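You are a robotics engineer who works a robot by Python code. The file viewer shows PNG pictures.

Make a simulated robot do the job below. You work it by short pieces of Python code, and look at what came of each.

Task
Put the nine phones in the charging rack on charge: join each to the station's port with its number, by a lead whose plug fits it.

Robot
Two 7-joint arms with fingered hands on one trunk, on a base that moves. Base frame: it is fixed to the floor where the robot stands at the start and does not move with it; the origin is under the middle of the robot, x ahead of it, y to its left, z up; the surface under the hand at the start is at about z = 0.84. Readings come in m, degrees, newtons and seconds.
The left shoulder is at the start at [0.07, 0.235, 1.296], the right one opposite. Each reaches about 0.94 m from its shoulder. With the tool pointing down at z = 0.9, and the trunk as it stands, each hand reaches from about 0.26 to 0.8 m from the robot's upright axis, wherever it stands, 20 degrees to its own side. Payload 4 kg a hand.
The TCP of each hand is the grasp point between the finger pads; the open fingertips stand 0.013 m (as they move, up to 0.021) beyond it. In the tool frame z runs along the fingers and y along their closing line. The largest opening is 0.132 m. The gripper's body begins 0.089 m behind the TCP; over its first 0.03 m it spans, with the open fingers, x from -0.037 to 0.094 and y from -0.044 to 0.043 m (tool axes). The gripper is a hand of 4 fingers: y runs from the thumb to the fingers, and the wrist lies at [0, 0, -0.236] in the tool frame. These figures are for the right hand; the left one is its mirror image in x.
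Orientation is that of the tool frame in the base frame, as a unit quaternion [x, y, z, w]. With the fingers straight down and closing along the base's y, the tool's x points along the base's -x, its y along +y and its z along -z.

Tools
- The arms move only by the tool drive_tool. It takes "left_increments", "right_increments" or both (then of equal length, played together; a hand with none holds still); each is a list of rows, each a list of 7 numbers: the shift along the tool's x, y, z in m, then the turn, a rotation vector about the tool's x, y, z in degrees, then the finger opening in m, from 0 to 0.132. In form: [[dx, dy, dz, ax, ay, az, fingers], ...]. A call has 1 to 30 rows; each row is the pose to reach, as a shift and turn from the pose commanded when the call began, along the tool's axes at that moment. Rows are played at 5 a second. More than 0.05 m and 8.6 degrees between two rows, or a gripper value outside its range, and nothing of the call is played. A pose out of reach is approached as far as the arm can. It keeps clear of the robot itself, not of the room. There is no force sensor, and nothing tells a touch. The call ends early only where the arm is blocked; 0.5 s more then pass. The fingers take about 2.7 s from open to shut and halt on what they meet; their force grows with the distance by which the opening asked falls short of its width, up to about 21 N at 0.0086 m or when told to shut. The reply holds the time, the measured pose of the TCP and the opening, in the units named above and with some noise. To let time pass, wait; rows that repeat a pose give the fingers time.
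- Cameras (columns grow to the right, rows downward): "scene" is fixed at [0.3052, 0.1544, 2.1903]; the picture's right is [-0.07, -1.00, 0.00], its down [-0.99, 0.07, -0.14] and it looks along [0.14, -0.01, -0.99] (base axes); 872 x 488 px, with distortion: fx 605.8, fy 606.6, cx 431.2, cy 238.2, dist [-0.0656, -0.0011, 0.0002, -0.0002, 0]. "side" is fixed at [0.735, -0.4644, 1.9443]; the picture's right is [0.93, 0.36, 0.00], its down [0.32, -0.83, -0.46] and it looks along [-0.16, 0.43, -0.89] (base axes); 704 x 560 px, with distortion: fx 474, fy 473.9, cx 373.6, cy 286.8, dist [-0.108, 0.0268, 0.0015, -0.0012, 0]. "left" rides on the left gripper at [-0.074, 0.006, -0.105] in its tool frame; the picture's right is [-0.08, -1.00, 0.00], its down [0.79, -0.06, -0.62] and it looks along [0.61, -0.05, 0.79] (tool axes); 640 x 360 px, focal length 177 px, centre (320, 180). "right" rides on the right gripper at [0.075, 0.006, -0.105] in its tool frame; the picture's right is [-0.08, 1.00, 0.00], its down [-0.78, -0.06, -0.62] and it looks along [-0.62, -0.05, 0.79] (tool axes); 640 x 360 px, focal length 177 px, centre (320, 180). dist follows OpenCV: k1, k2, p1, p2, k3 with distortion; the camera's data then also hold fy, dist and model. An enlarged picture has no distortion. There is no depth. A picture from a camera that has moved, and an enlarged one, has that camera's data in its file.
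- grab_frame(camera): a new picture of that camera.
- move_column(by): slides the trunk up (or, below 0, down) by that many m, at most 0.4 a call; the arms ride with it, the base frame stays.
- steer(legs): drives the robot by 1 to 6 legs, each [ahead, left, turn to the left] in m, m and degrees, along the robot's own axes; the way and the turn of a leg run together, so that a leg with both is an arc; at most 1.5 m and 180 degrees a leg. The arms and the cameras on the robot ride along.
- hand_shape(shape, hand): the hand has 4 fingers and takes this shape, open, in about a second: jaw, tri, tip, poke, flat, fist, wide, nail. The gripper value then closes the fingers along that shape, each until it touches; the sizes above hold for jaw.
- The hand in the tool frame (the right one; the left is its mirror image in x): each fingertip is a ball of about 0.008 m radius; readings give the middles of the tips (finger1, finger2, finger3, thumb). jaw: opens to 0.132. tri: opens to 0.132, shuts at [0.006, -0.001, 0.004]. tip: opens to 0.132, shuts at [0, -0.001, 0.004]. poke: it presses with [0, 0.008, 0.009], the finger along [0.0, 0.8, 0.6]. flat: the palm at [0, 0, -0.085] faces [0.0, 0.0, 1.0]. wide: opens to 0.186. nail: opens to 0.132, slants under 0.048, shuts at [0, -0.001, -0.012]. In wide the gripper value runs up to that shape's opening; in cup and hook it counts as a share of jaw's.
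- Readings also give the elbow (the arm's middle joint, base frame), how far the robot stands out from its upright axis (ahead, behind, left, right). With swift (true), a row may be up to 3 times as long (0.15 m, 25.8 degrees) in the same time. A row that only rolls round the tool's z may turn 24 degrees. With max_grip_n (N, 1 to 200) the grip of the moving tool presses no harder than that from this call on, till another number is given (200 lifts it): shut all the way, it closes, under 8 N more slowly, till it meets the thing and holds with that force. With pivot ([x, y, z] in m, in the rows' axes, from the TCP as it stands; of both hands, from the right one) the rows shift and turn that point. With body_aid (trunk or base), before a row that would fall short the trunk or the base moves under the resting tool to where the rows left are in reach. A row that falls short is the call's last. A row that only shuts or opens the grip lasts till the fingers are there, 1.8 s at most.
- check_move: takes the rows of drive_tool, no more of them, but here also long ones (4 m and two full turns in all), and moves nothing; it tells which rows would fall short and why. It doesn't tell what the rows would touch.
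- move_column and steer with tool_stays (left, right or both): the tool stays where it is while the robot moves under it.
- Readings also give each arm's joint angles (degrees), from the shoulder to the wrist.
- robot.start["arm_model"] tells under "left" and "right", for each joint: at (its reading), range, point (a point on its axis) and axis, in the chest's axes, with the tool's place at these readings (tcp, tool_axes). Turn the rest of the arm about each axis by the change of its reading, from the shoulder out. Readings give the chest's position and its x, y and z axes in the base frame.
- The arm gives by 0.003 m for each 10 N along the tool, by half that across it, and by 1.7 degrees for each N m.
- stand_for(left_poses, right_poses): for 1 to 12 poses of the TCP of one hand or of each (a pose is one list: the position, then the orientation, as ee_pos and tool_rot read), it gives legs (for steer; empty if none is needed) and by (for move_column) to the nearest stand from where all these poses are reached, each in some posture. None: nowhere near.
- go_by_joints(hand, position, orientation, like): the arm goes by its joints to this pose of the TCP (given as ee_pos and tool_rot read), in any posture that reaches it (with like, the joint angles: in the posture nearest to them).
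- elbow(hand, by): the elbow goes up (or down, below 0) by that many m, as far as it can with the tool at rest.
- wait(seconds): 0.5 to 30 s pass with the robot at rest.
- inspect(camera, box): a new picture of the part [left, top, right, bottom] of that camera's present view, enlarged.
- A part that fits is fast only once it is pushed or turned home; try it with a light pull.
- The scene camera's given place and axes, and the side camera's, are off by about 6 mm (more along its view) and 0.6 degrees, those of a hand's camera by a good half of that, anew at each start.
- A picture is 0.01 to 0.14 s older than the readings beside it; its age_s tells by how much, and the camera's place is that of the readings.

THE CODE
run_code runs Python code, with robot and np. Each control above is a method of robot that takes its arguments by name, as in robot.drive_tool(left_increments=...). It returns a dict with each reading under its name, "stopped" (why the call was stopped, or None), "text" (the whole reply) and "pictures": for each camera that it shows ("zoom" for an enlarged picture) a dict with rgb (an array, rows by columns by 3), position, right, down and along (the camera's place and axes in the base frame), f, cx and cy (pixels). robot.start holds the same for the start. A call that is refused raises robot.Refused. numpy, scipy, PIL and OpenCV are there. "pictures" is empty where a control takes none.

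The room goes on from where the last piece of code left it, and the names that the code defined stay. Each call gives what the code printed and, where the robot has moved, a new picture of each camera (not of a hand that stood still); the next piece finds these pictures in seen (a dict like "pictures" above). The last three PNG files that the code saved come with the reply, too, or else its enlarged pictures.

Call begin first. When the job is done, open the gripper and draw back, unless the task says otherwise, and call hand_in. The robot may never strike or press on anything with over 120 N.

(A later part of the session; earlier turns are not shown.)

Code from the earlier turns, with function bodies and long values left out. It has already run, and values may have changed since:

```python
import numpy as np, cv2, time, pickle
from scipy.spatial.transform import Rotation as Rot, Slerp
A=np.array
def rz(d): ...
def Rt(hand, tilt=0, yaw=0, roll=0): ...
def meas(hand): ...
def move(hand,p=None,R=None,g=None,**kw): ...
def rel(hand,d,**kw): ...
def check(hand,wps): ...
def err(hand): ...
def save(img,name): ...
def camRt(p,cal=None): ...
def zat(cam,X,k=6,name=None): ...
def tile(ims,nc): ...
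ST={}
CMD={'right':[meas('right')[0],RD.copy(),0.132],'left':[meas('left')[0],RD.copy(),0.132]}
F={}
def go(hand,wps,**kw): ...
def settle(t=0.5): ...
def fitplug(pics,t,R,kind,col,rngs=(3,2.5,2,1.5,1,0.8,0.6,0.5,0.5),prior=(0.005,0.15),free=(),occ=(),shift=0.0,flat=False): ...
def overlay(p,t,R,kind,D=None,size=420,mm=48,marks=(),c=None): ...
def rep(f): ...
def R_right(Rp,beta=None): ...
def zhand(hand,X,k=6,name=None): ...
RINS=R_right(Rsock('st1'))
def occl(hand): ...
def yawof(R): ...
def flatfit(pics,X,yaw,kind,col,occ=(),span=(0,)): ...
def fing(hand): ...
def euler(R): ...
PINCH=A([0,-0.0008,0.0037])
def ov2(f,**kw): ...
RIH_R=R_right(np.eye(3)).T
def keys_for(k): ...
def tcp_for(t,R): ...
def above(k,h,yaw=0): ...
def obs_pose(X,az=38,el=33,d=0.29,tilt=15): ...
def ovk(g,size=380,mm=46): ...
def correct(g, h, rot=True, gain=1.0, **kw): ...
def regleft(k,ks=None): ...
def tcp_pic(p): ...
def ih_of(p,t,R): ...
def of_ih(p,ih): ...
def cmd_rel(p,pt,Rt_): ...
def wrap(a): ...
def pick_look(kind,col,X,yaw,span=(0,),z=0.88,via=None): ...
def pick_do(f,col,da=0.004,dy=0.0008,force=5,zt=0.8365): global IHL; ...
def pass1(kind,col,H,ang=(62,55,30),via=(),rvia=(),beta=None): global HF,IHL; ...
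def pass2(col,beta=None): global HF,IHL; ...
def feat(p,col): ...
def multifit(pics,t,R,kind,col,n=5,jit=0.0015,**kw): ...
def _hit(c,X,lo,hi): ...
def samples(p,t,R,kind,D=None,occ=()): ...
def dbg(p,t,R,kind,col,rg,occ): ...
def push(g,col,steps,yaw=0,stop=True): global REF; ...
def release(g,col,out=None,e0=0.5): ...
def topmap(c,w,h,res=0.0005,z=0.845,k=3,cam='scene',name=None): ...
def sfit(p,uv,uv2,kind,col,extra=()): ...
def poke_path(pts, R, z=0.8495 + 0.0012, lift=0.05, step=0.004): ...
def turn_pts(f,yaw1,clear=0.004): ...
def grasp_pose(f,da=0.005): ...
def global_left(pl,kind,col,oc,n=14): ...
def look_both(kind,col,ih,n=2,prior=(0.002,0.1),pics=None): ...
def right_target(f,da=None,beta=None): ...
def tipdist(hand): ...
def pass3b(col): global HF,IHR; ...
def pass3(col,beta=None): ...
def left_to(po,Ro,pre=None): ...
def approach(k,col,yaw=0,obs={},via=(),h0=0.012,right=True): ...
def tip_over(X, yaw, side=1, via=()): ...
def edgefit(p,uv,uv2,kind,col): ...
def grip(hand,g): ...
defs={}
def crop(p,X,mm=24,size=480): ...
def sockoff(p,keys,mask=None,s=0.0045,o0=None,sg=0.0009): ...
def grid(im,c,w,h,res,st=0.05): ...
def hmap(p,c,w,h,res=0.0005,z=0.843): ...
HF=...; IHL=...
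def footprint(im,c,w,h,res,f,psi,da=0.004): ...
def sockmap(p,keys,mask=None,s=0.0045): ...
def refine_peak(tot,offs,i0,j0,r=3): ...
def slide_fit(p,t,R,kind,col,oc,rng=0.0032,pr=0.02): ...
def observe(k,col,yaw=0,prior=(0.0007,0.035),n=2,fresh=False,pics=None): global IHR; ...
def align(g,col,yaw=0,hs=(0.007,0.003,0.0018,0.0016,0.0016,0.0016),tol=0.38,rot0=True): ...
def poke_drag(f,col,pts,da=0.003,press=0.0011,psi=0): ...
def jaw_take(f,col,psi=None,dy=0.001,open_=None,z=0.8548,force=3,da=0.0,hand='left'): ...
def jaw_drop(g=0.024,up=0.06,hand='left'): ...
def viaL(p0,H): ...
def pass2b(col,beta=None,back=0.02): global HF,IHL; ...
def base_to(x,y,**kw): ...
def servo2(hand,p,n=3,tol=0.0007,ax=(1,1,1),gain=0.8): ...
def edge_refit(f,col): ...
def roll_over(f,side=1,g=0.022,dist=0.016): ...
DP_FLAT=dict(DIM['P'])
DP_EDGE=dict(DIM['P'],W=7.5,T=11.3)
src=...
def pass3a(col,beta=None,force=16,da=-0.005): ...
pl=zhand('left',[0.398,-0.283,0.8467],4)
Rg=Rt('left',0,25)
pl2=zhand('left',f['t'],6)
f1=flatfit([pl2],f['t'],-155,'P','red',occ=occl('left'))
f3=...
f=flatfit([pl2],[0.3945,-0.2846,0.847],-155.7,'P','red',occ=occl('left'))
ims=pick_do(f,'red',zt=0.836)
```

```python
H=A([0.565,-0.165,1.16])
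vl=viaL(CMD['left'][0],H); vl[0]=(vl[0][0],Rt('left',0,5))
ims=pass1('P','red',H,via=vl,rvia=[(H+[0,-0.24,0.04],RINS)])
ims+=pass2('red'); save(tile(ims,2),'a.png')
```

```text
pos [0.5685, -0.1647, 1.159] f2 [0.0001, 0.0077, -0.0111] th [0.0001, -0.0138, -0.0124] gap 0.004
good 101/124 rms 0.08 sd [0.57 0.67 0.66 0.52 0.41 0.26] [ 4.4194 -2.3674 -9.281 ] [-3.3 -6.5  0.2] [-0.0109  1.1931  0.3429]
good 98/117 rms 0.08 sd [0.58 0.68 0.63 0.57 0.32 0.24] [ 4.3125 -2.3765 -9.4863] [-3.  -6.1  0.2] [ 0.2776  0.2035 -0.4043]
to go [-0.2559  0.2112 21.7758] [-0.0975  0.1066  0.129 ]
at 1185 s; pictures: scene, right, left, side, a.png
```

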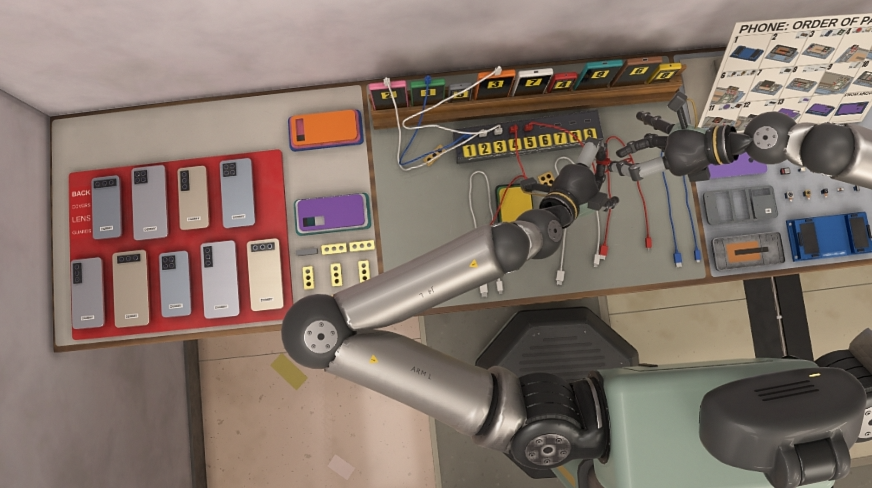

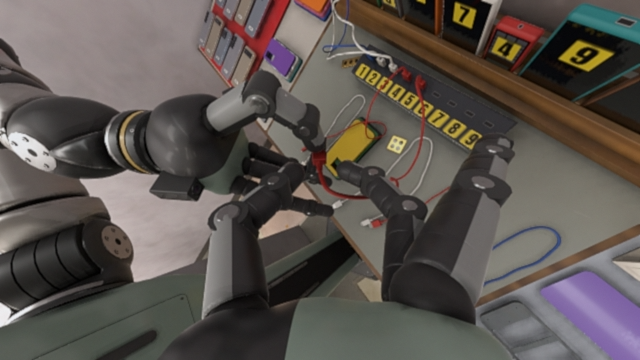

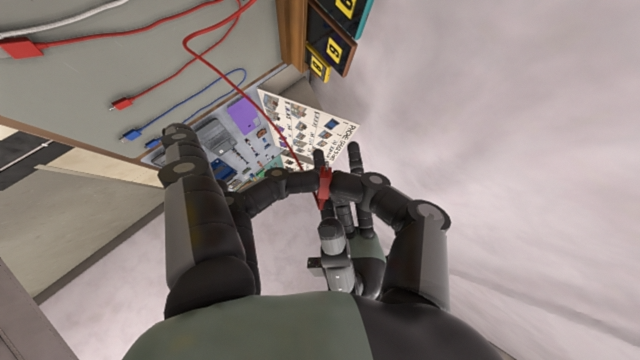

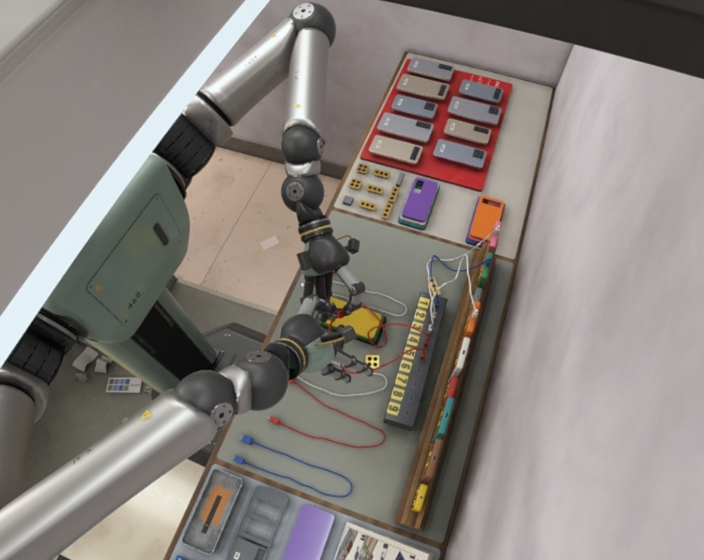

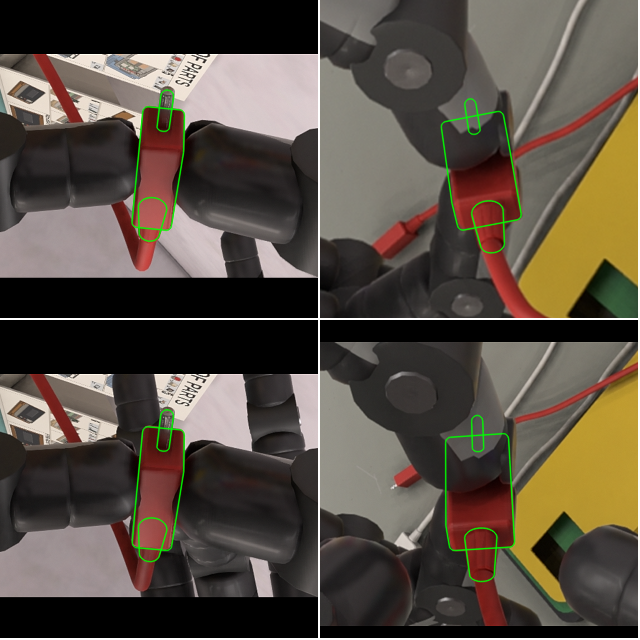

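```python
pass3a('red',force=14)
f=look_both('P','red',IHL); print(rep(f)); t_,R_=ih_of(f['pics'][1],f['t']+f['sh'][1],f['R']); T=A(ST['r']['right_fingertips'])
print(t_*1000,euler(RIH_R.T@R_),'finger',R_.T@(T[1]-t_)*1000,'thumb',R_.T@(T[3]-t_)*1000)
save(tile(ov2(f,size=400,mm=50),2),'a.png')
```

```text
left over [ 0.0486 -1.5523  1.8024]
pos [0.5616, -0.1703, 1.1711] f2 [-0.0003, 0.0119, 0.0048] th [-0.0003, -0.0119, 0.0035] gap 0.0078
good 70/100 rms 0.07 sd [0.6  0.68 0.68 0.57 0.62 0.72]
[ 1.2549 -0.3399  9.0592] [-1.2 -6.3 -0.7] finger [ -5.8512   0.1897 -11.6662] thumb [-4.4448 -0.7664 12.1085]
at 1191 s; pictures: scene, right, side, a.png
```

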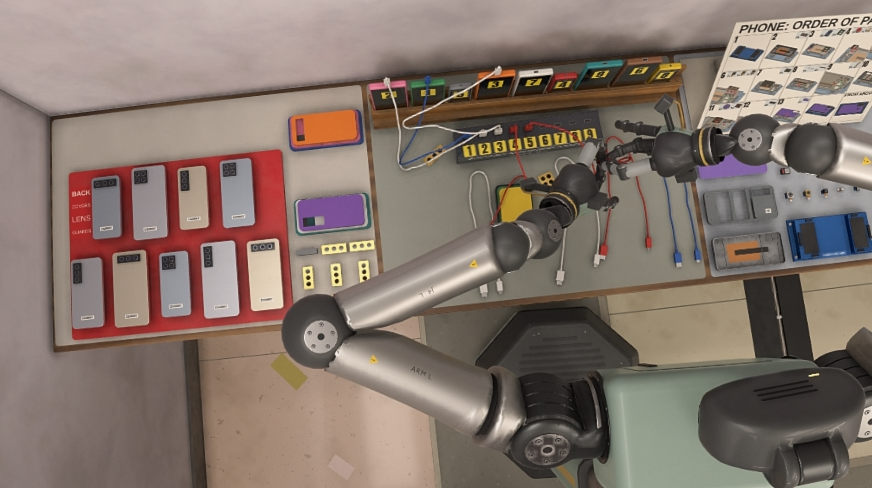

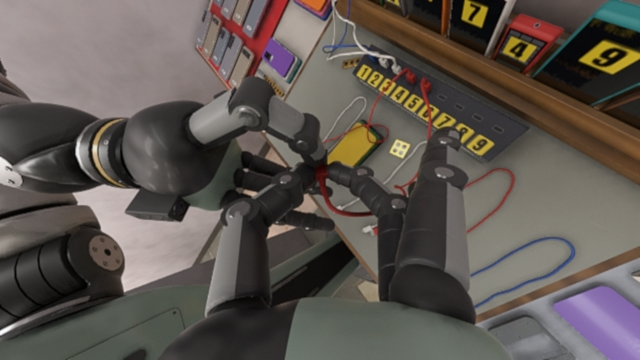

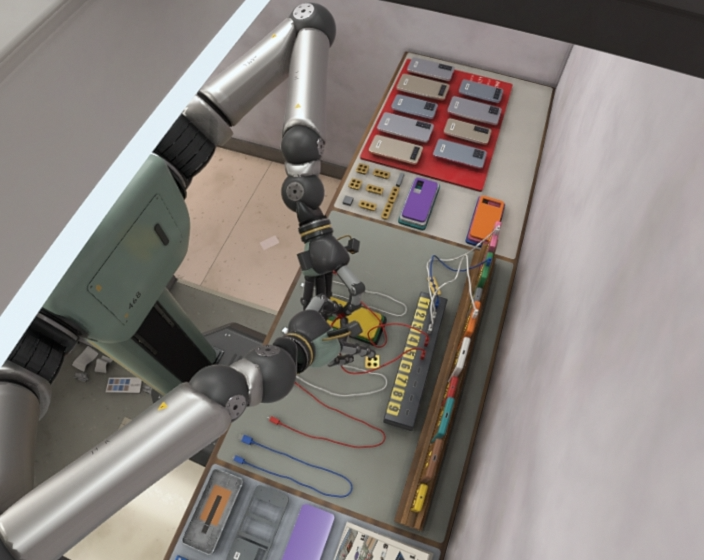

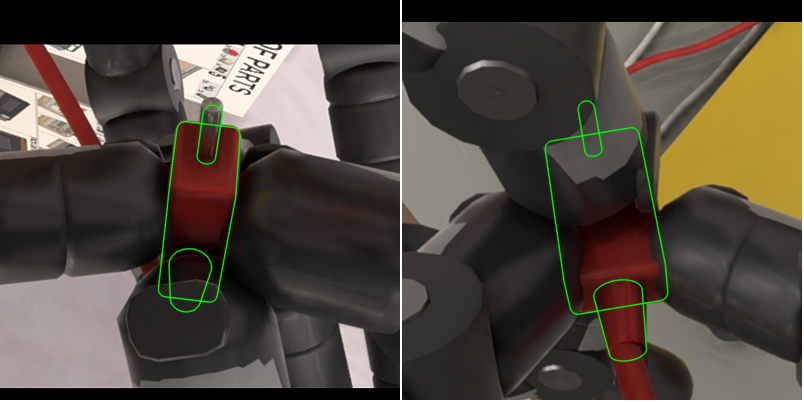

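```python
HF=f
ims=pass3b('red')
g_=HF; pl_,pr_=g_['pics']
fq=fitplug([pl_,pr_],g_['t'],g_['R'],'P','red',occ=np.r_[occl('left'),occl('right')],free=('W','T','Ls','Ws'),shift=0.001,prior=(0.002,0.1),rngs=(1.5,1.2,1,0.8,0.6,0.5,0.5)); print(fq['D'],rep(fq))
save(tile([overlay(p,fq['t']+s,fq['R'],'P',D=fq['D'],size=480,mm=40) for p,s in zip((pl_,pr_),fq['sh'])],2),'a.png')
```

```text
pos [0.5597, -0.1698, 1.1726] f2 [-0.0003, 0.0119, 0.0048] th [-0.0003, -0.0119, 0.0035] gap 0.0078
right holds good 119/158 rms 0.09 sd [0.72 0.86 0.78 0.53 0.18 0.54] [0.4292 0.4439 9.4798] [-0.5 -4.7  0.4]
{'L': 22, 'W': np.float64(7.751642162463108), 'T': np.float64(11.648375480627312), 'Ls': np.float64(8.90238933294759), 'Ws': np.float64(2.6928365871548667), 'Ts': 2.2} good 137/165 rms 0.07 sd [0.71 0.97 0.77 0.53 0.16 0.34]
at 1196 s; pictures: scene, left, side, a.png
```

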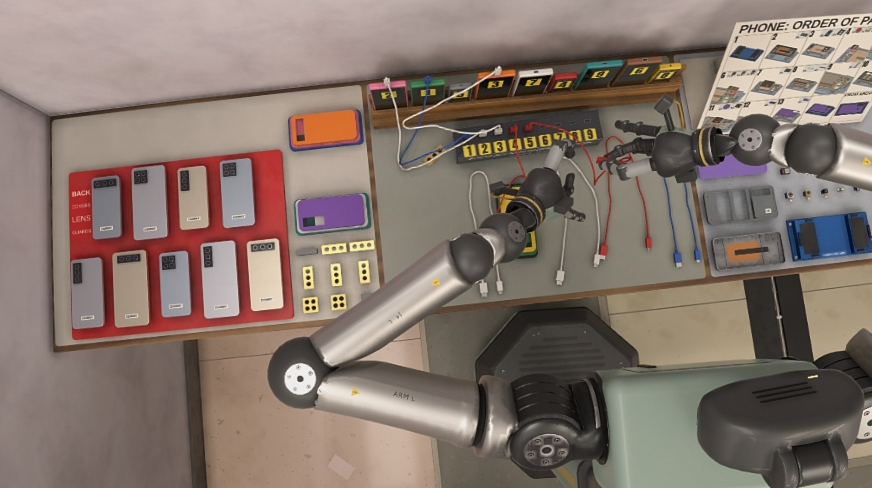

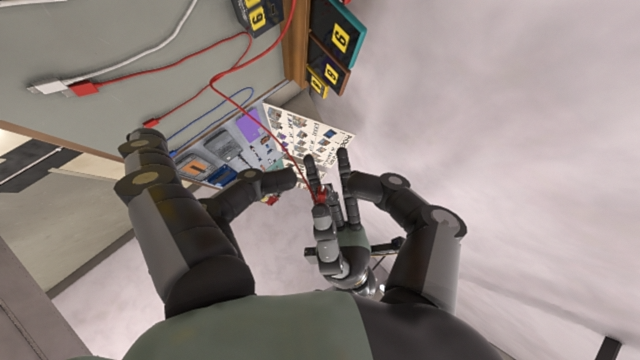

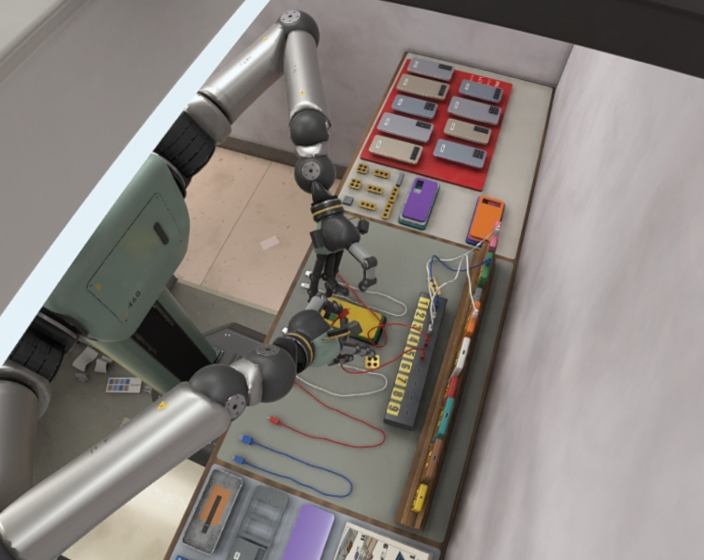

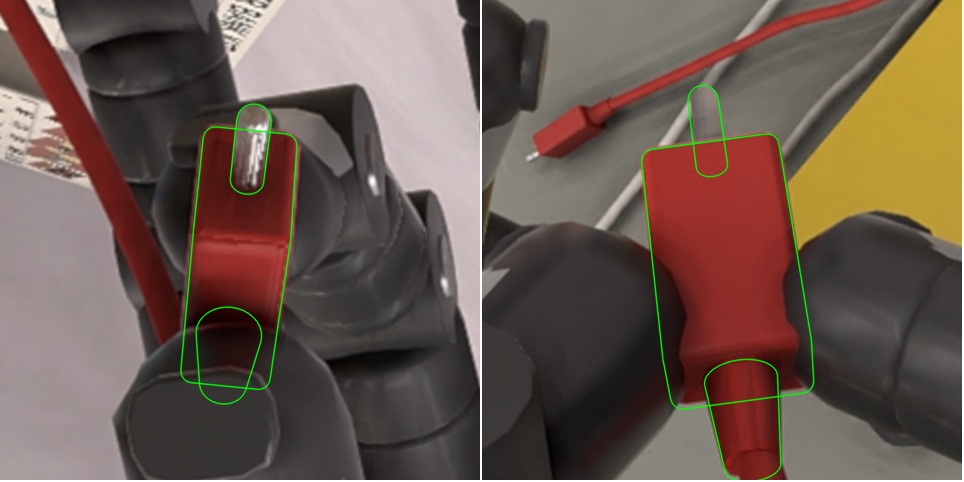

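```python
DP_EDGE.update(W=7.75,T=11.7,Ws=2.6,Ts=2.6,Ls=8.8); DP_FLAT.update(W=11.7,T=7.75,Ws=2.6,Ts=2.6,Ls=8.8)
IHR=ih_of(pr_,fq['t']+fq['sh'][1],fq['R'])
go('left',[(CMD['left'][0]+[-0.01,0.06,0.0],None,0.06)])
go('right',[([0.60,-0.14,1.18],None),([0.63,-0.10,1.18],rz(-10)@RINS)],step=0.015,astep=5)
base_to(0.10,0.03,tool_stays='right'); print(meas('left')[0],meas('right')[0])
k='ph5'; YW=-28
pt,Rtg=tcp_for(*above(k,0.03,YW)); print(pt); print(check('right',[(pt+[-0.06,-0.02,0.10],Rtg),(pt+[0,0,0.06],Rtg),(pt,Rtg),(pt-[0,0,0.042],Rtg)]))
po,Ro=obs_pose(F[k]+[0,0,0.015],az=63,el=36,d=0.30); print(po)
left_to(po,Ro)
pl=zhand('left',F[k]+[0,0,0.015],3); save(pl['rgb'],'a.png')
```

```text
base [ 0.0986  0.0322 -1.4   ] 0
[0.6044 0.2171 1.1519] [ 0.6301 -0.109   1.1772]
[0.7931 0.0578 1.0402]
every row is in reach
right fingertips at the last pose, as now bent (base frame): [[0.708, 0.081, 0.997], [0.783, 0.068, 0.995], [0.736, 0.116, 1.009], [0.805, 0.057, 0.995]]
[0.733  0.1915 1.0908]
at 1217 s; pictures: scene, right, left, side, a.png
```

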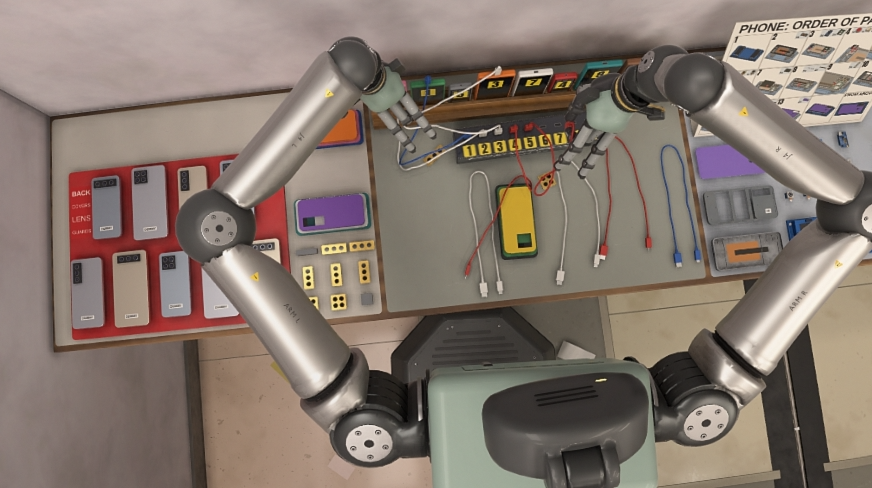

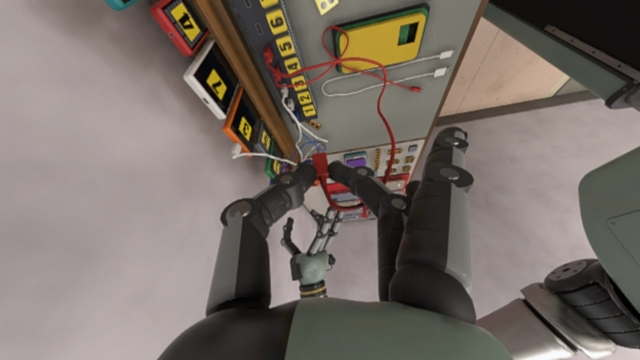

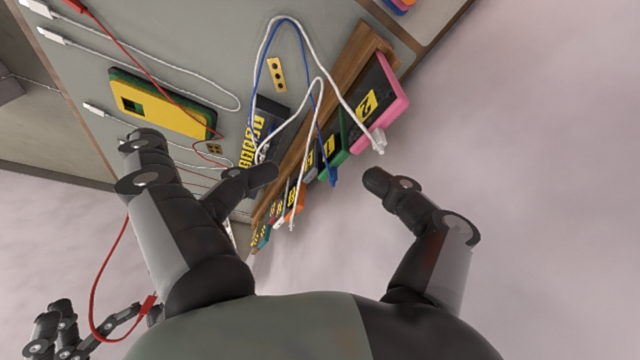

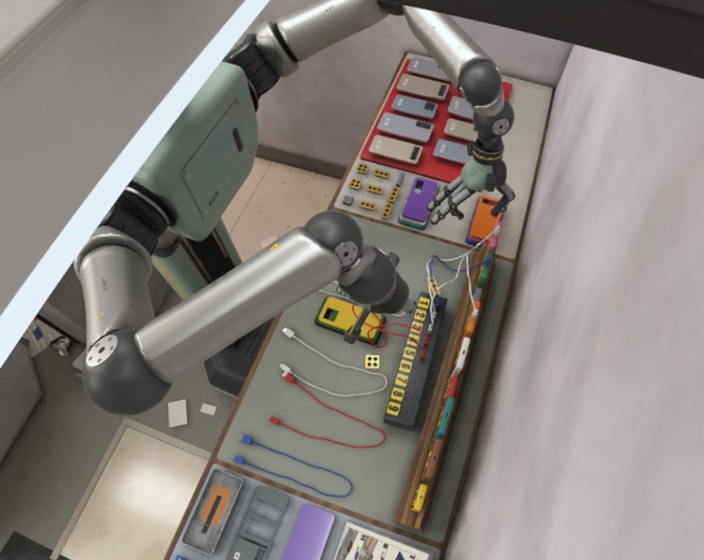

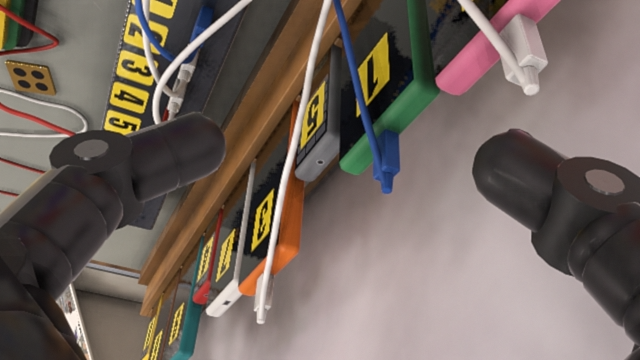

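```python
po,Ro=obs_pose(F[k]+[0,0,0.015],az=63,el=36,d=0.365); go('left',[(po,Ro)],step=0.015)
p,R=meas('left'); print(A(ST['r']['left_fingertips'])@R.T+p)
go('right',[(pt+[-0.07,-0.05,0.11],Rtg),(pt+[-0.01,-0.005,0.07],Rtg),(pt+[0,0,0.03],Rtg),(pt,Rtg)],step=0.012,astep=5); settle()
p,R=meas('right'); print(A(ST['r']['right_fingertips'])@R.T+p)
pl=zhand('left',F[k]+[0,0,0.04],3); pr=zhand('right',F[k]+[0,0,0.02],3); ps=zat('side',F[k]+[0,-0.03,0.05],6); save(tile([pl['rgb'],pr['rgb']],1),'a.png'); save(ps['rgb'],'b.png')
```

```text
[[0.6062 0.2195 1.1343]
 [0.6743 0.226  1.1316]
 [0.6261 0.1786 1.147 ]
 [0.7421 0.2609 1.1341]]
[[0.7047 0.0823 1.0404]
 [0.7824 0.0699 1.0381]
 [0.7341 0.1172 1.0514]
 [0.8027 0.059  1.0382]]
at 1231 s; pictures: scene, right, left, side, a.png, b.png
```

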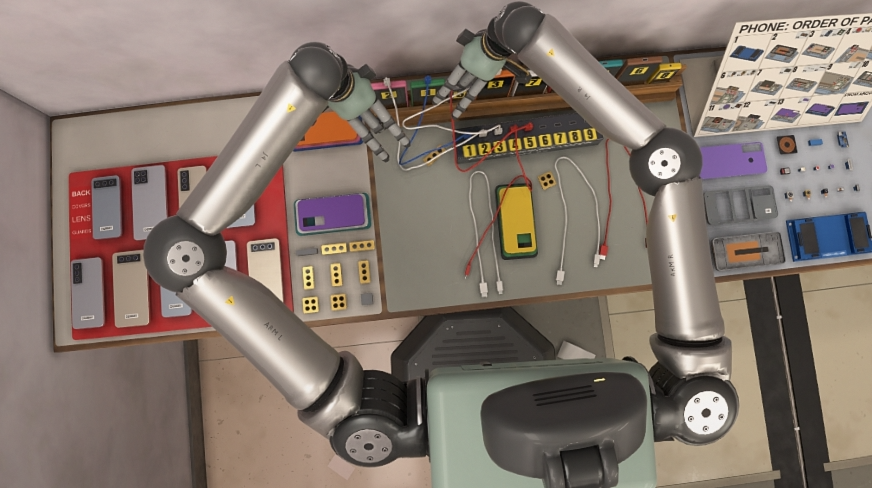

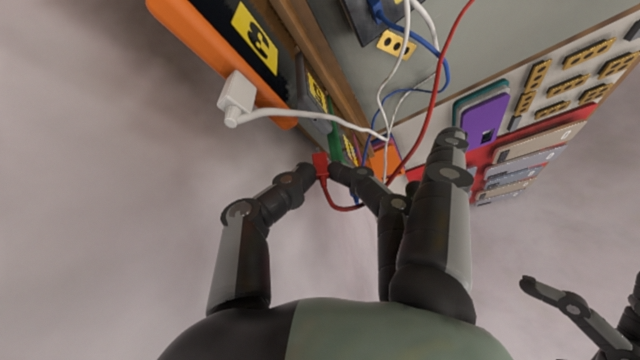

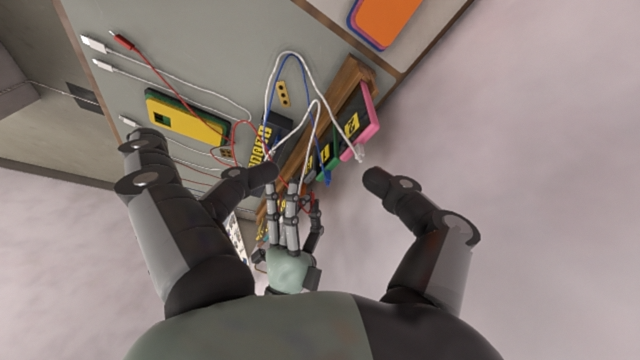

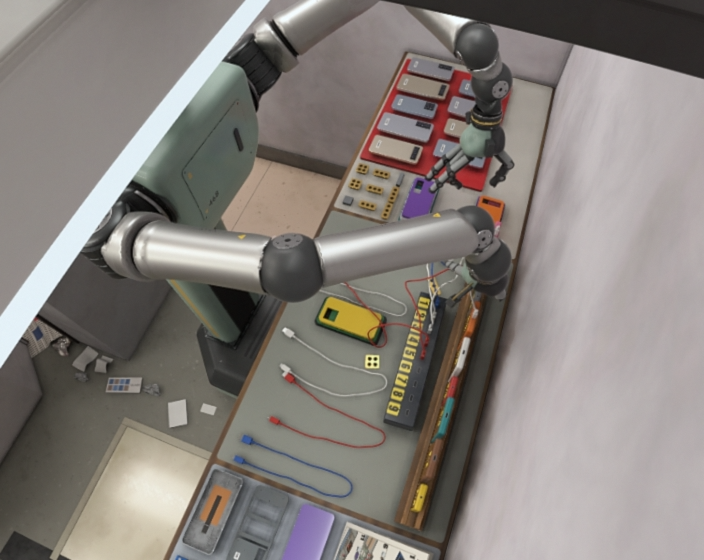

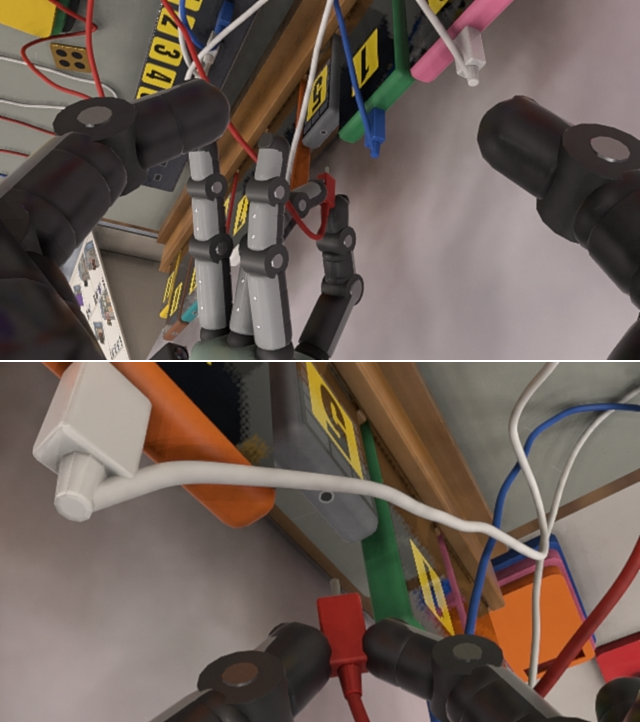

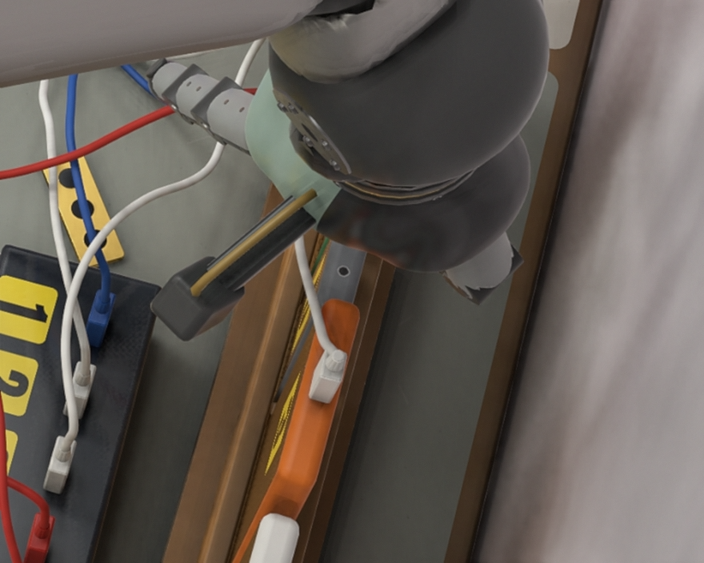

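```python
rel('right',[0,0,-0.018],step=0.005); settle()
g=observe('ph5','red',YW,prior=(0.002,0.1),n=4); ims=ovk(g,size=420,mm=46); save(tile(ims,2),'a.png')
ps=zat('side',F[k]+[0,-0.03,0.05],6); save(ps['rgb'],'b.png')
```

```text
ph5 h 14.42 w 4.13 n 1.71 | ang [ 0.3 -1.2 -1. ] | 119/167 ray 0.12 sock [0.5  0.05] off [-0.7 -0.3] [-0.7 -4.4] | ih [0.5 0.6 9.7] [ 0.5 -5.8 -1.3] | err [0.8 2.9 0.9]
at 1233 s; pictures: scene, right, side, a.png, b.png
```

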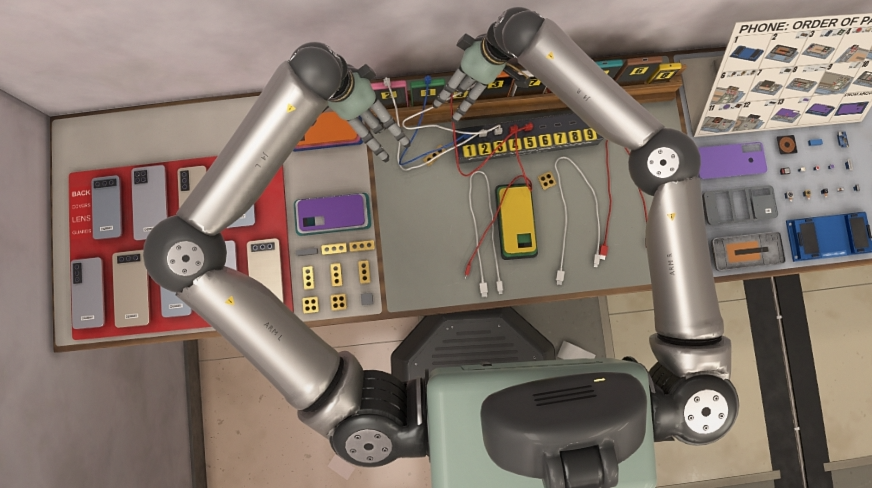

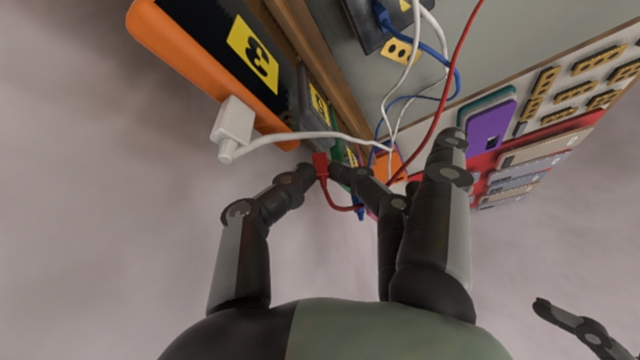

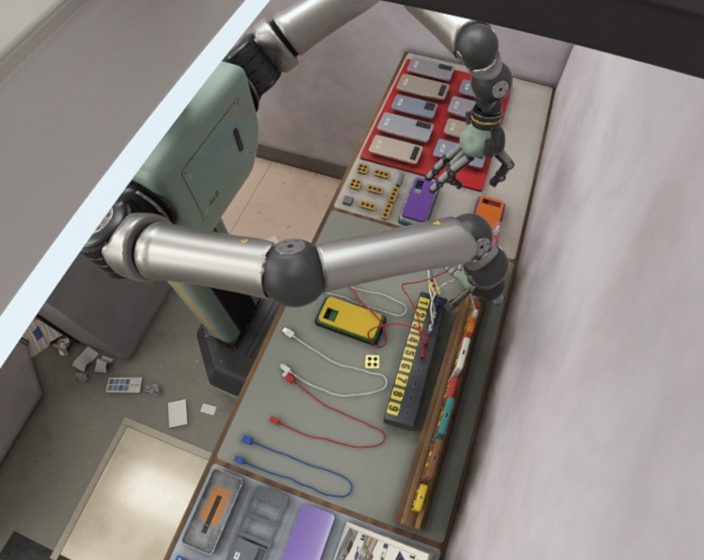

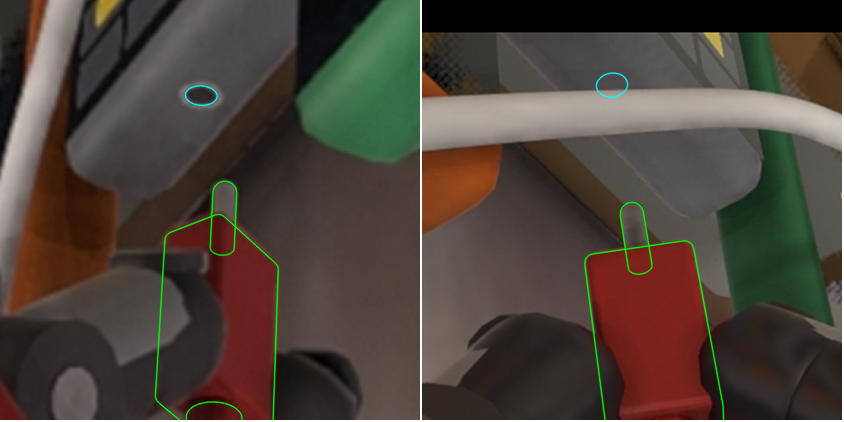

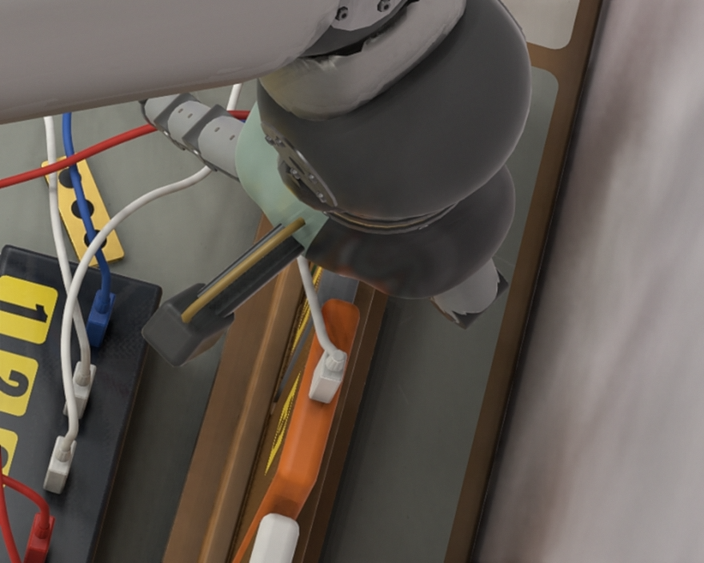

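```python
s_=open('lib30.py').read(); s_=s_[s_.index('def observe'):]
s_=s_.replace("fresh=False,pics=None):","fresh=False,pics=None):\n    CM=OPT.get('cablemask')")
s_=s_.replace("maps=[sockmap(p,keys_for(k),plugmask(p,f['t']+s,f['R'],kind,0.4)) for p,s in zip(pics,f['sh'])]",
 "maps=[sockmap(p,keys_for(k),plugmask(p,f['t']+s,f['R'],kind,0.4)|(CM(p) if CM else 0)) for p,s in zip(pics,f['sh'])]")
s_=s_.replace("tot,O=maps[1]; gap=","tot,O=maps[1]; tot=np.ones_like(tot) if OPT.get('noright') else tot; gap=")
s_=s_.replace("o1,c1=refine_peak(tot,O,i0,j0)","o1,c1=(O[i0,j0],0.5) if OPT.get('noright') else refine_peak(tot,O,i0,j0)")
s_="OPT={}\n"+s_+'''
def white_mask(p,thr=128):
    a=p['rgb'].astype(int); m=((a.min(2)>thr)&(a.max(2)-a.min(2)<45)).astype(np.uint8)*255
    r=max(2,int(0.8e-3*p['f']/np.linalg.norm(camRt(p)[1]-A([0.79,0,1.0])*[1,0,1]-[0,camRt(p)[1][1],0]+0)*0.6))
    m=cv2.morphologyEx(m,cv2.MORPH_OPEN,np.ones((9,9),np.uint8)); return cv2.dilate(m,np.ones((9,9),np.uint8))
'''
open('lib32.py','w').write(s_); exec(s_)
OPT['noright']=True
g=observe('ph5','red',YW)
correct(g,0.0045,rot=True,step=0.004); settle()
g=observe('ph5','red',YW); ims=ovk(g,size=460,mm=36); save(tile(ims,2),'a.png')
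```

```text
ph5 h 12.48 w 1.79 n 2.66 | ang [ 0.5 -1.4 -1. ] | 134/168 ray 0.01 sock [0.51 0.5 ] off [-0.7 -0.3] [-0.6  0. ] | ih [0.5 0.6 9.8] [ 0.5 -5.8 -1.3] | err [0.8 2.9 0.9]
ph5 h 4.45 w 0.85 n -0.56 | ang [ 0.2  0.1 -0.7] | 135/175 ray 0.06 sock [0.49 0.5 ] off [-0.7 -0.1] [-1.4 -0.1] | ih [0.4 0.6 9.9] [ 0.5 -5.7 -1.4] | err [0.7 3.8 0.7]
at 1234 s; pictures: scene, right, side, a.png
```

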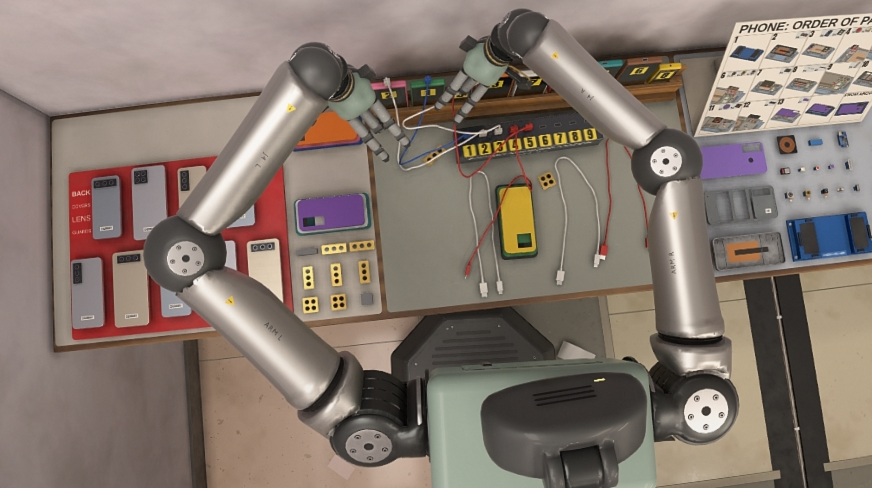

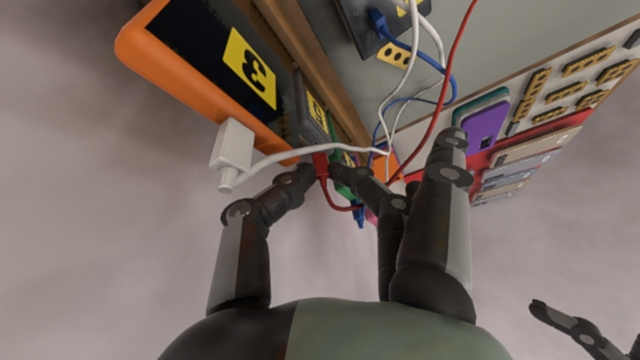

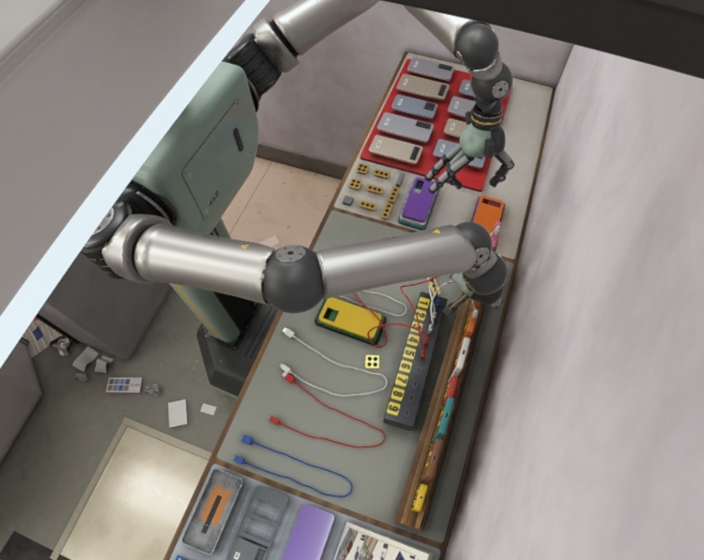

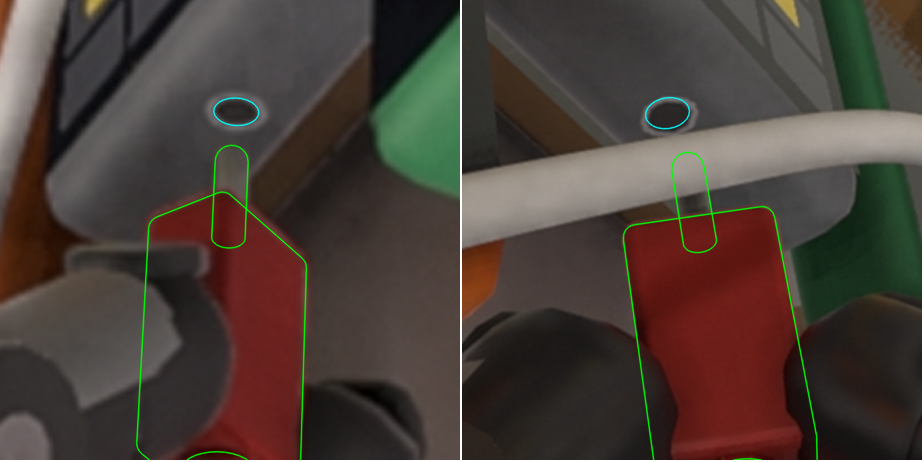

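```python
OPT.clear()
g=observe('ph5','red',YW)
g,okk=align(g,'red',YW,hs=(0.0018,0.0014,0.0014,0.0014,0.0014),tol=0.35,rot0=False); print(okk); ims=ovk(g,size=460,mm=30); e0=err('right')[0][2]
save(tile(ims,2),'a.png')
```

```text
ph5 h 4.22 w 0.70 n -0.55 | ang [-0.1  0.3 -0.6] | 136/174 ray 0.11 sock [0.49 0.75] off [-0.7 -0.1] [-1.3  0.4] | ih [ 0.4  0.6 10. ] [ 0.4 -5.7 -1.5] | err [0.7 3.8 0.7]
ph5 h 2.13 w 0.48 n 1.33 | ang [-1.1 -0.1 -0.5] | 105/169 ray 0.07 sock [0.39 0.74] off [-0.7 -0.3] [-1.7 -1.8] | ih [0.1 0.7 9.9] [ 0.4 -5.7 -1.6] | err [ 1.6  3.3 -0. ]
ph5 h 1.00 w 0.30 n -0.62 | ang [ 0.7  0.3 -0.6] | 116/169 ray 0.15 sock [0.29 0.41] off [-0.8 -0.4] [0.5 1.2] | ih [ 0.4  0.6 10. ] [ 0.6 -5.8 -1.7] | err [0.4 4.  1. ]
ph5 h 1.72 w 0.16 n -0.48 | ang [ 0.2  0.3 -0.8] | 106/169 ray 0.15 sock [0.33 0.46] off [-0.7 -0.4] [-0.4  1.1] | ih [ 0.4  0.6 10.2] [ 0.6 -5.8 -1.8] | err [-0.1  4.4  1.5]
ph5 h 1.70 w 0.15 n -0.38 | ang [ 1.   0.2 -0.8] | 107/168 ray 0.17 sock [0.33 0.48] off [-0.7 -0.3] [-0.4  1.1] | ih [ 0.4  0.6 10.3] [ 0.8 -5.8 -1.7] | err [-0.6  4.5  1.8]
ph5 h -1.06 w -3.82 n 1.08 | ang [ 1.2 -0.1 -1.5] | 102/172 ray 0.41 sock [0.36 0.12] off [-0.7 -0.4] [-0.5  4.4] | ih [ 0.7  0.6 10.2] [ 1.  -5.9 -2.3] | err [-0.1  3.8  0.7]
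False
at 1239 s; pictures: scene, right, side, a.png
```

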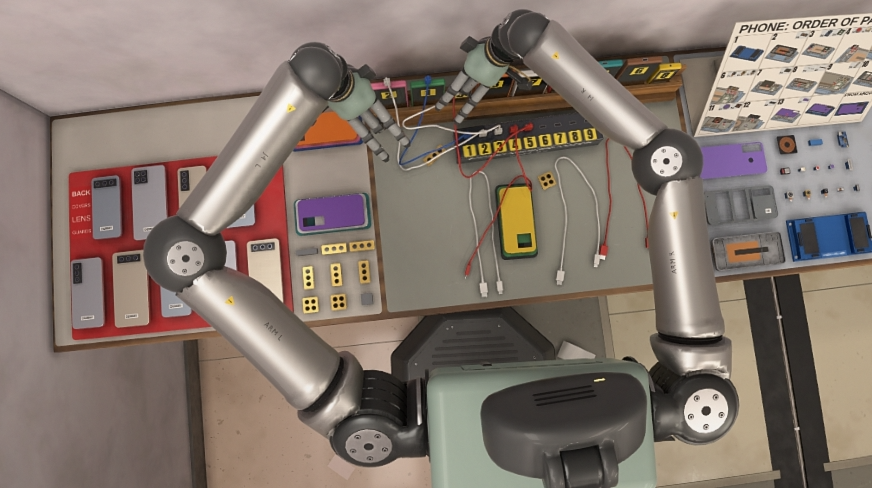

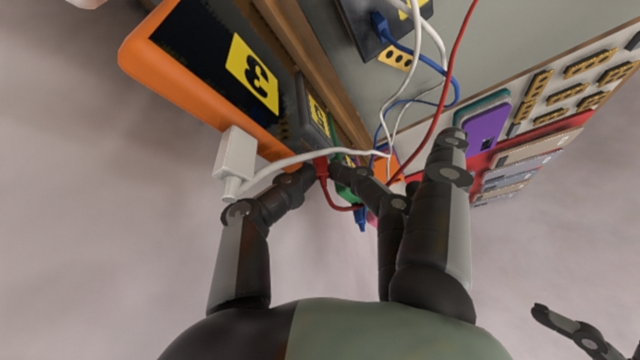

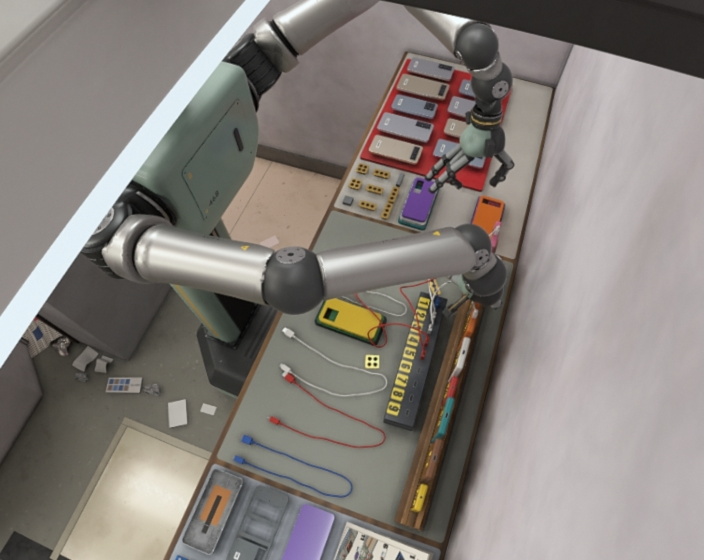

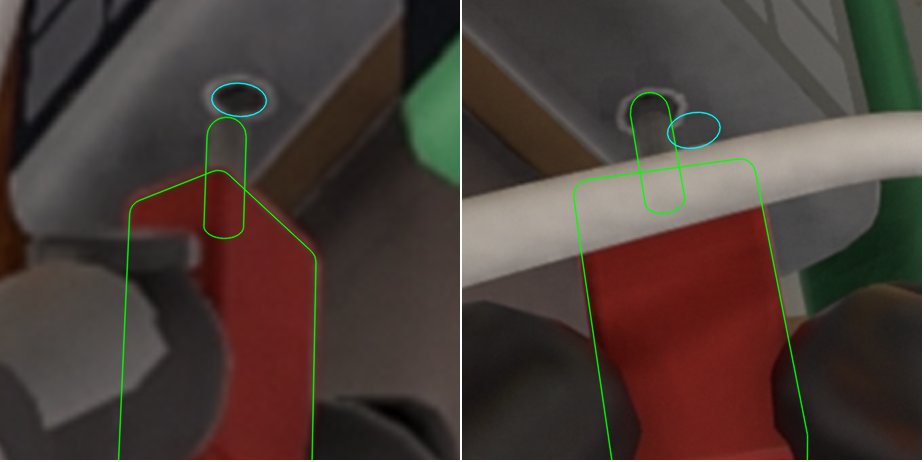

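```python
def enh(im,lo=2,hi=99):
    a=im.astype(np.float32); l,h=np.percentile(a,lo),np.percentile(a,hi); return (np.clip((a-l)/(h-l),0,1)**0.8*255).astype(np.uint8)
pl,pr=g['raw']; X=F['ph5']+[0,0,0.003]
ca=crop(pl,X,16,480); cb=crop(pr,X,16,480); cb2=np.clip(cb.astype(np.float32)*2.2,0,255).astype(np.uint8)
save(tile([enh(ca),cb2],2),'a.png')
```

```text
at 1239 s; pictures: a.png
```

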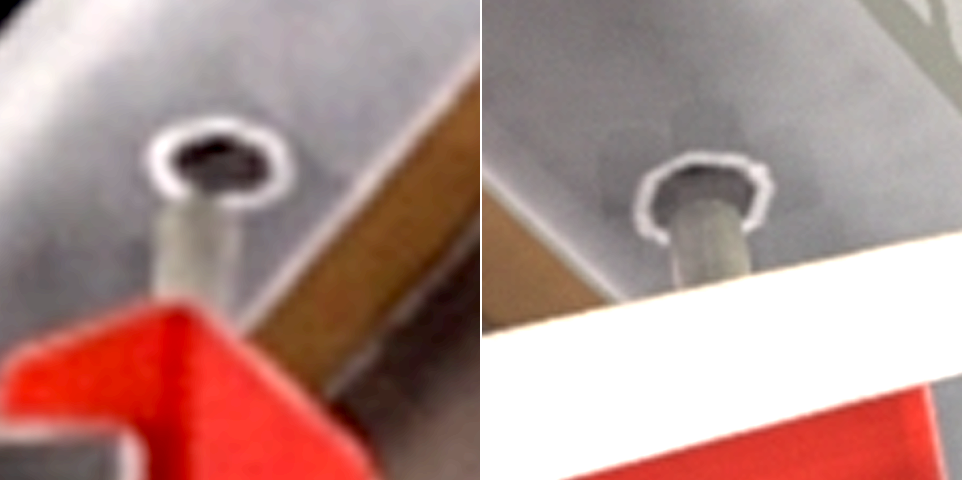

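```python
s_=open('lib32.py').read()
s_=s_.replace("    pl=dict(pics[0]); pl['position']=A(pl['position'])-dl\n    f=fitplug([pl,pics[1]],t,R,kind,col,occ=oc,shift=0.0006,prior=(0.0007,0.035),rngs=(1.0,0.8,0.6,0.5,0.5)); f['sh'][0]+=dl",
"    pl=dict(pics[0]); pl['position']=A(pl['position'])-dl\n    if OPT.get('lock'): f=dict(t=t,R=R,sh=A([dl,[0,0,0.]]))\n    else: f=fitplug([pl,pics[1]],t,R,kind,col,occ=oc,shift=0.0006,prior=(0.0007,0.035),rngs=(1.0,0.8,0.6,0.5,0.5)); f['sh'][0]+=dl")
s_=s_.replace("g['pics']=P2; g['raw']=pics","g['pics']=P2; g['raw']=pics\n    if OPT.get('lock'): g['t']=X; g['R']=R; g['sh']=np.zeros((2,3))")
s_=s_.replace("fl=slide_fit(pics[0],tl,R,kind,col,oc)","fl=slide_fit(pics[0],tl,R,kind,col,oc,pr=0.004 if OPT.get('lock') else 0.02)")
open('lib33.py','w').write(s_); exec(s_)
IHR=(A([0.0004,0.0006,0.0099]),RIH_R@Rot.from_euler('xyz',[0.5,-5.7,-1.4],degrees=True).as_matrix())
OPT['lock']=True
g=observe('ph5','red',YW); ims=ovk(g,size=400,mm=26)
rel('right',[0.0004,0.0007,-0.0002]); settle()
g=observe('ph5','red',YW); ims+=ovk(g,size=400,mm=26)
def pinview(g):
    pl,pr=g['raw']; X=F[g['k']]+[0,0,0.003]; o=[]
    for p,q in zip(g['raw'],g['pics']):
        c=crop(q,X,16,400); m=np.median(c[60:200,100:300]); o.append(np.clip(c.astype(np.float32)*min(3,140/m),0,255).astype(np.uint8))
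    return o
save(tile(ims+pinview(g),2),'a.png')
```

```text
ph5 h 1.16 w -0.78 n -0.31 | ang [ 0.4  0.3 -0.3] | 112/172 ray 0.08 sock [0.34 0.35] off [-0.7 -0.3] [0.8 1. ] | ih [0.4 0.6 9.9] [ 0.5 -5.7 -1.4] | err [-0.1  3.8  0.7]
ph5 h 0.80 w 0.18 n 1.13 | ang [ 0.4  0.3 -0.3] | 98/170 ray 0.00 sock [0.32 0.53] off [-0.7 -0.4] [-0.4  0.1] | ih [0.4 0.6 9.9] [ 0.5 -5.7 -1.4] | err [1.1 3.1 0. ]
at 1240 s; pictures: scene, side, a.png
```

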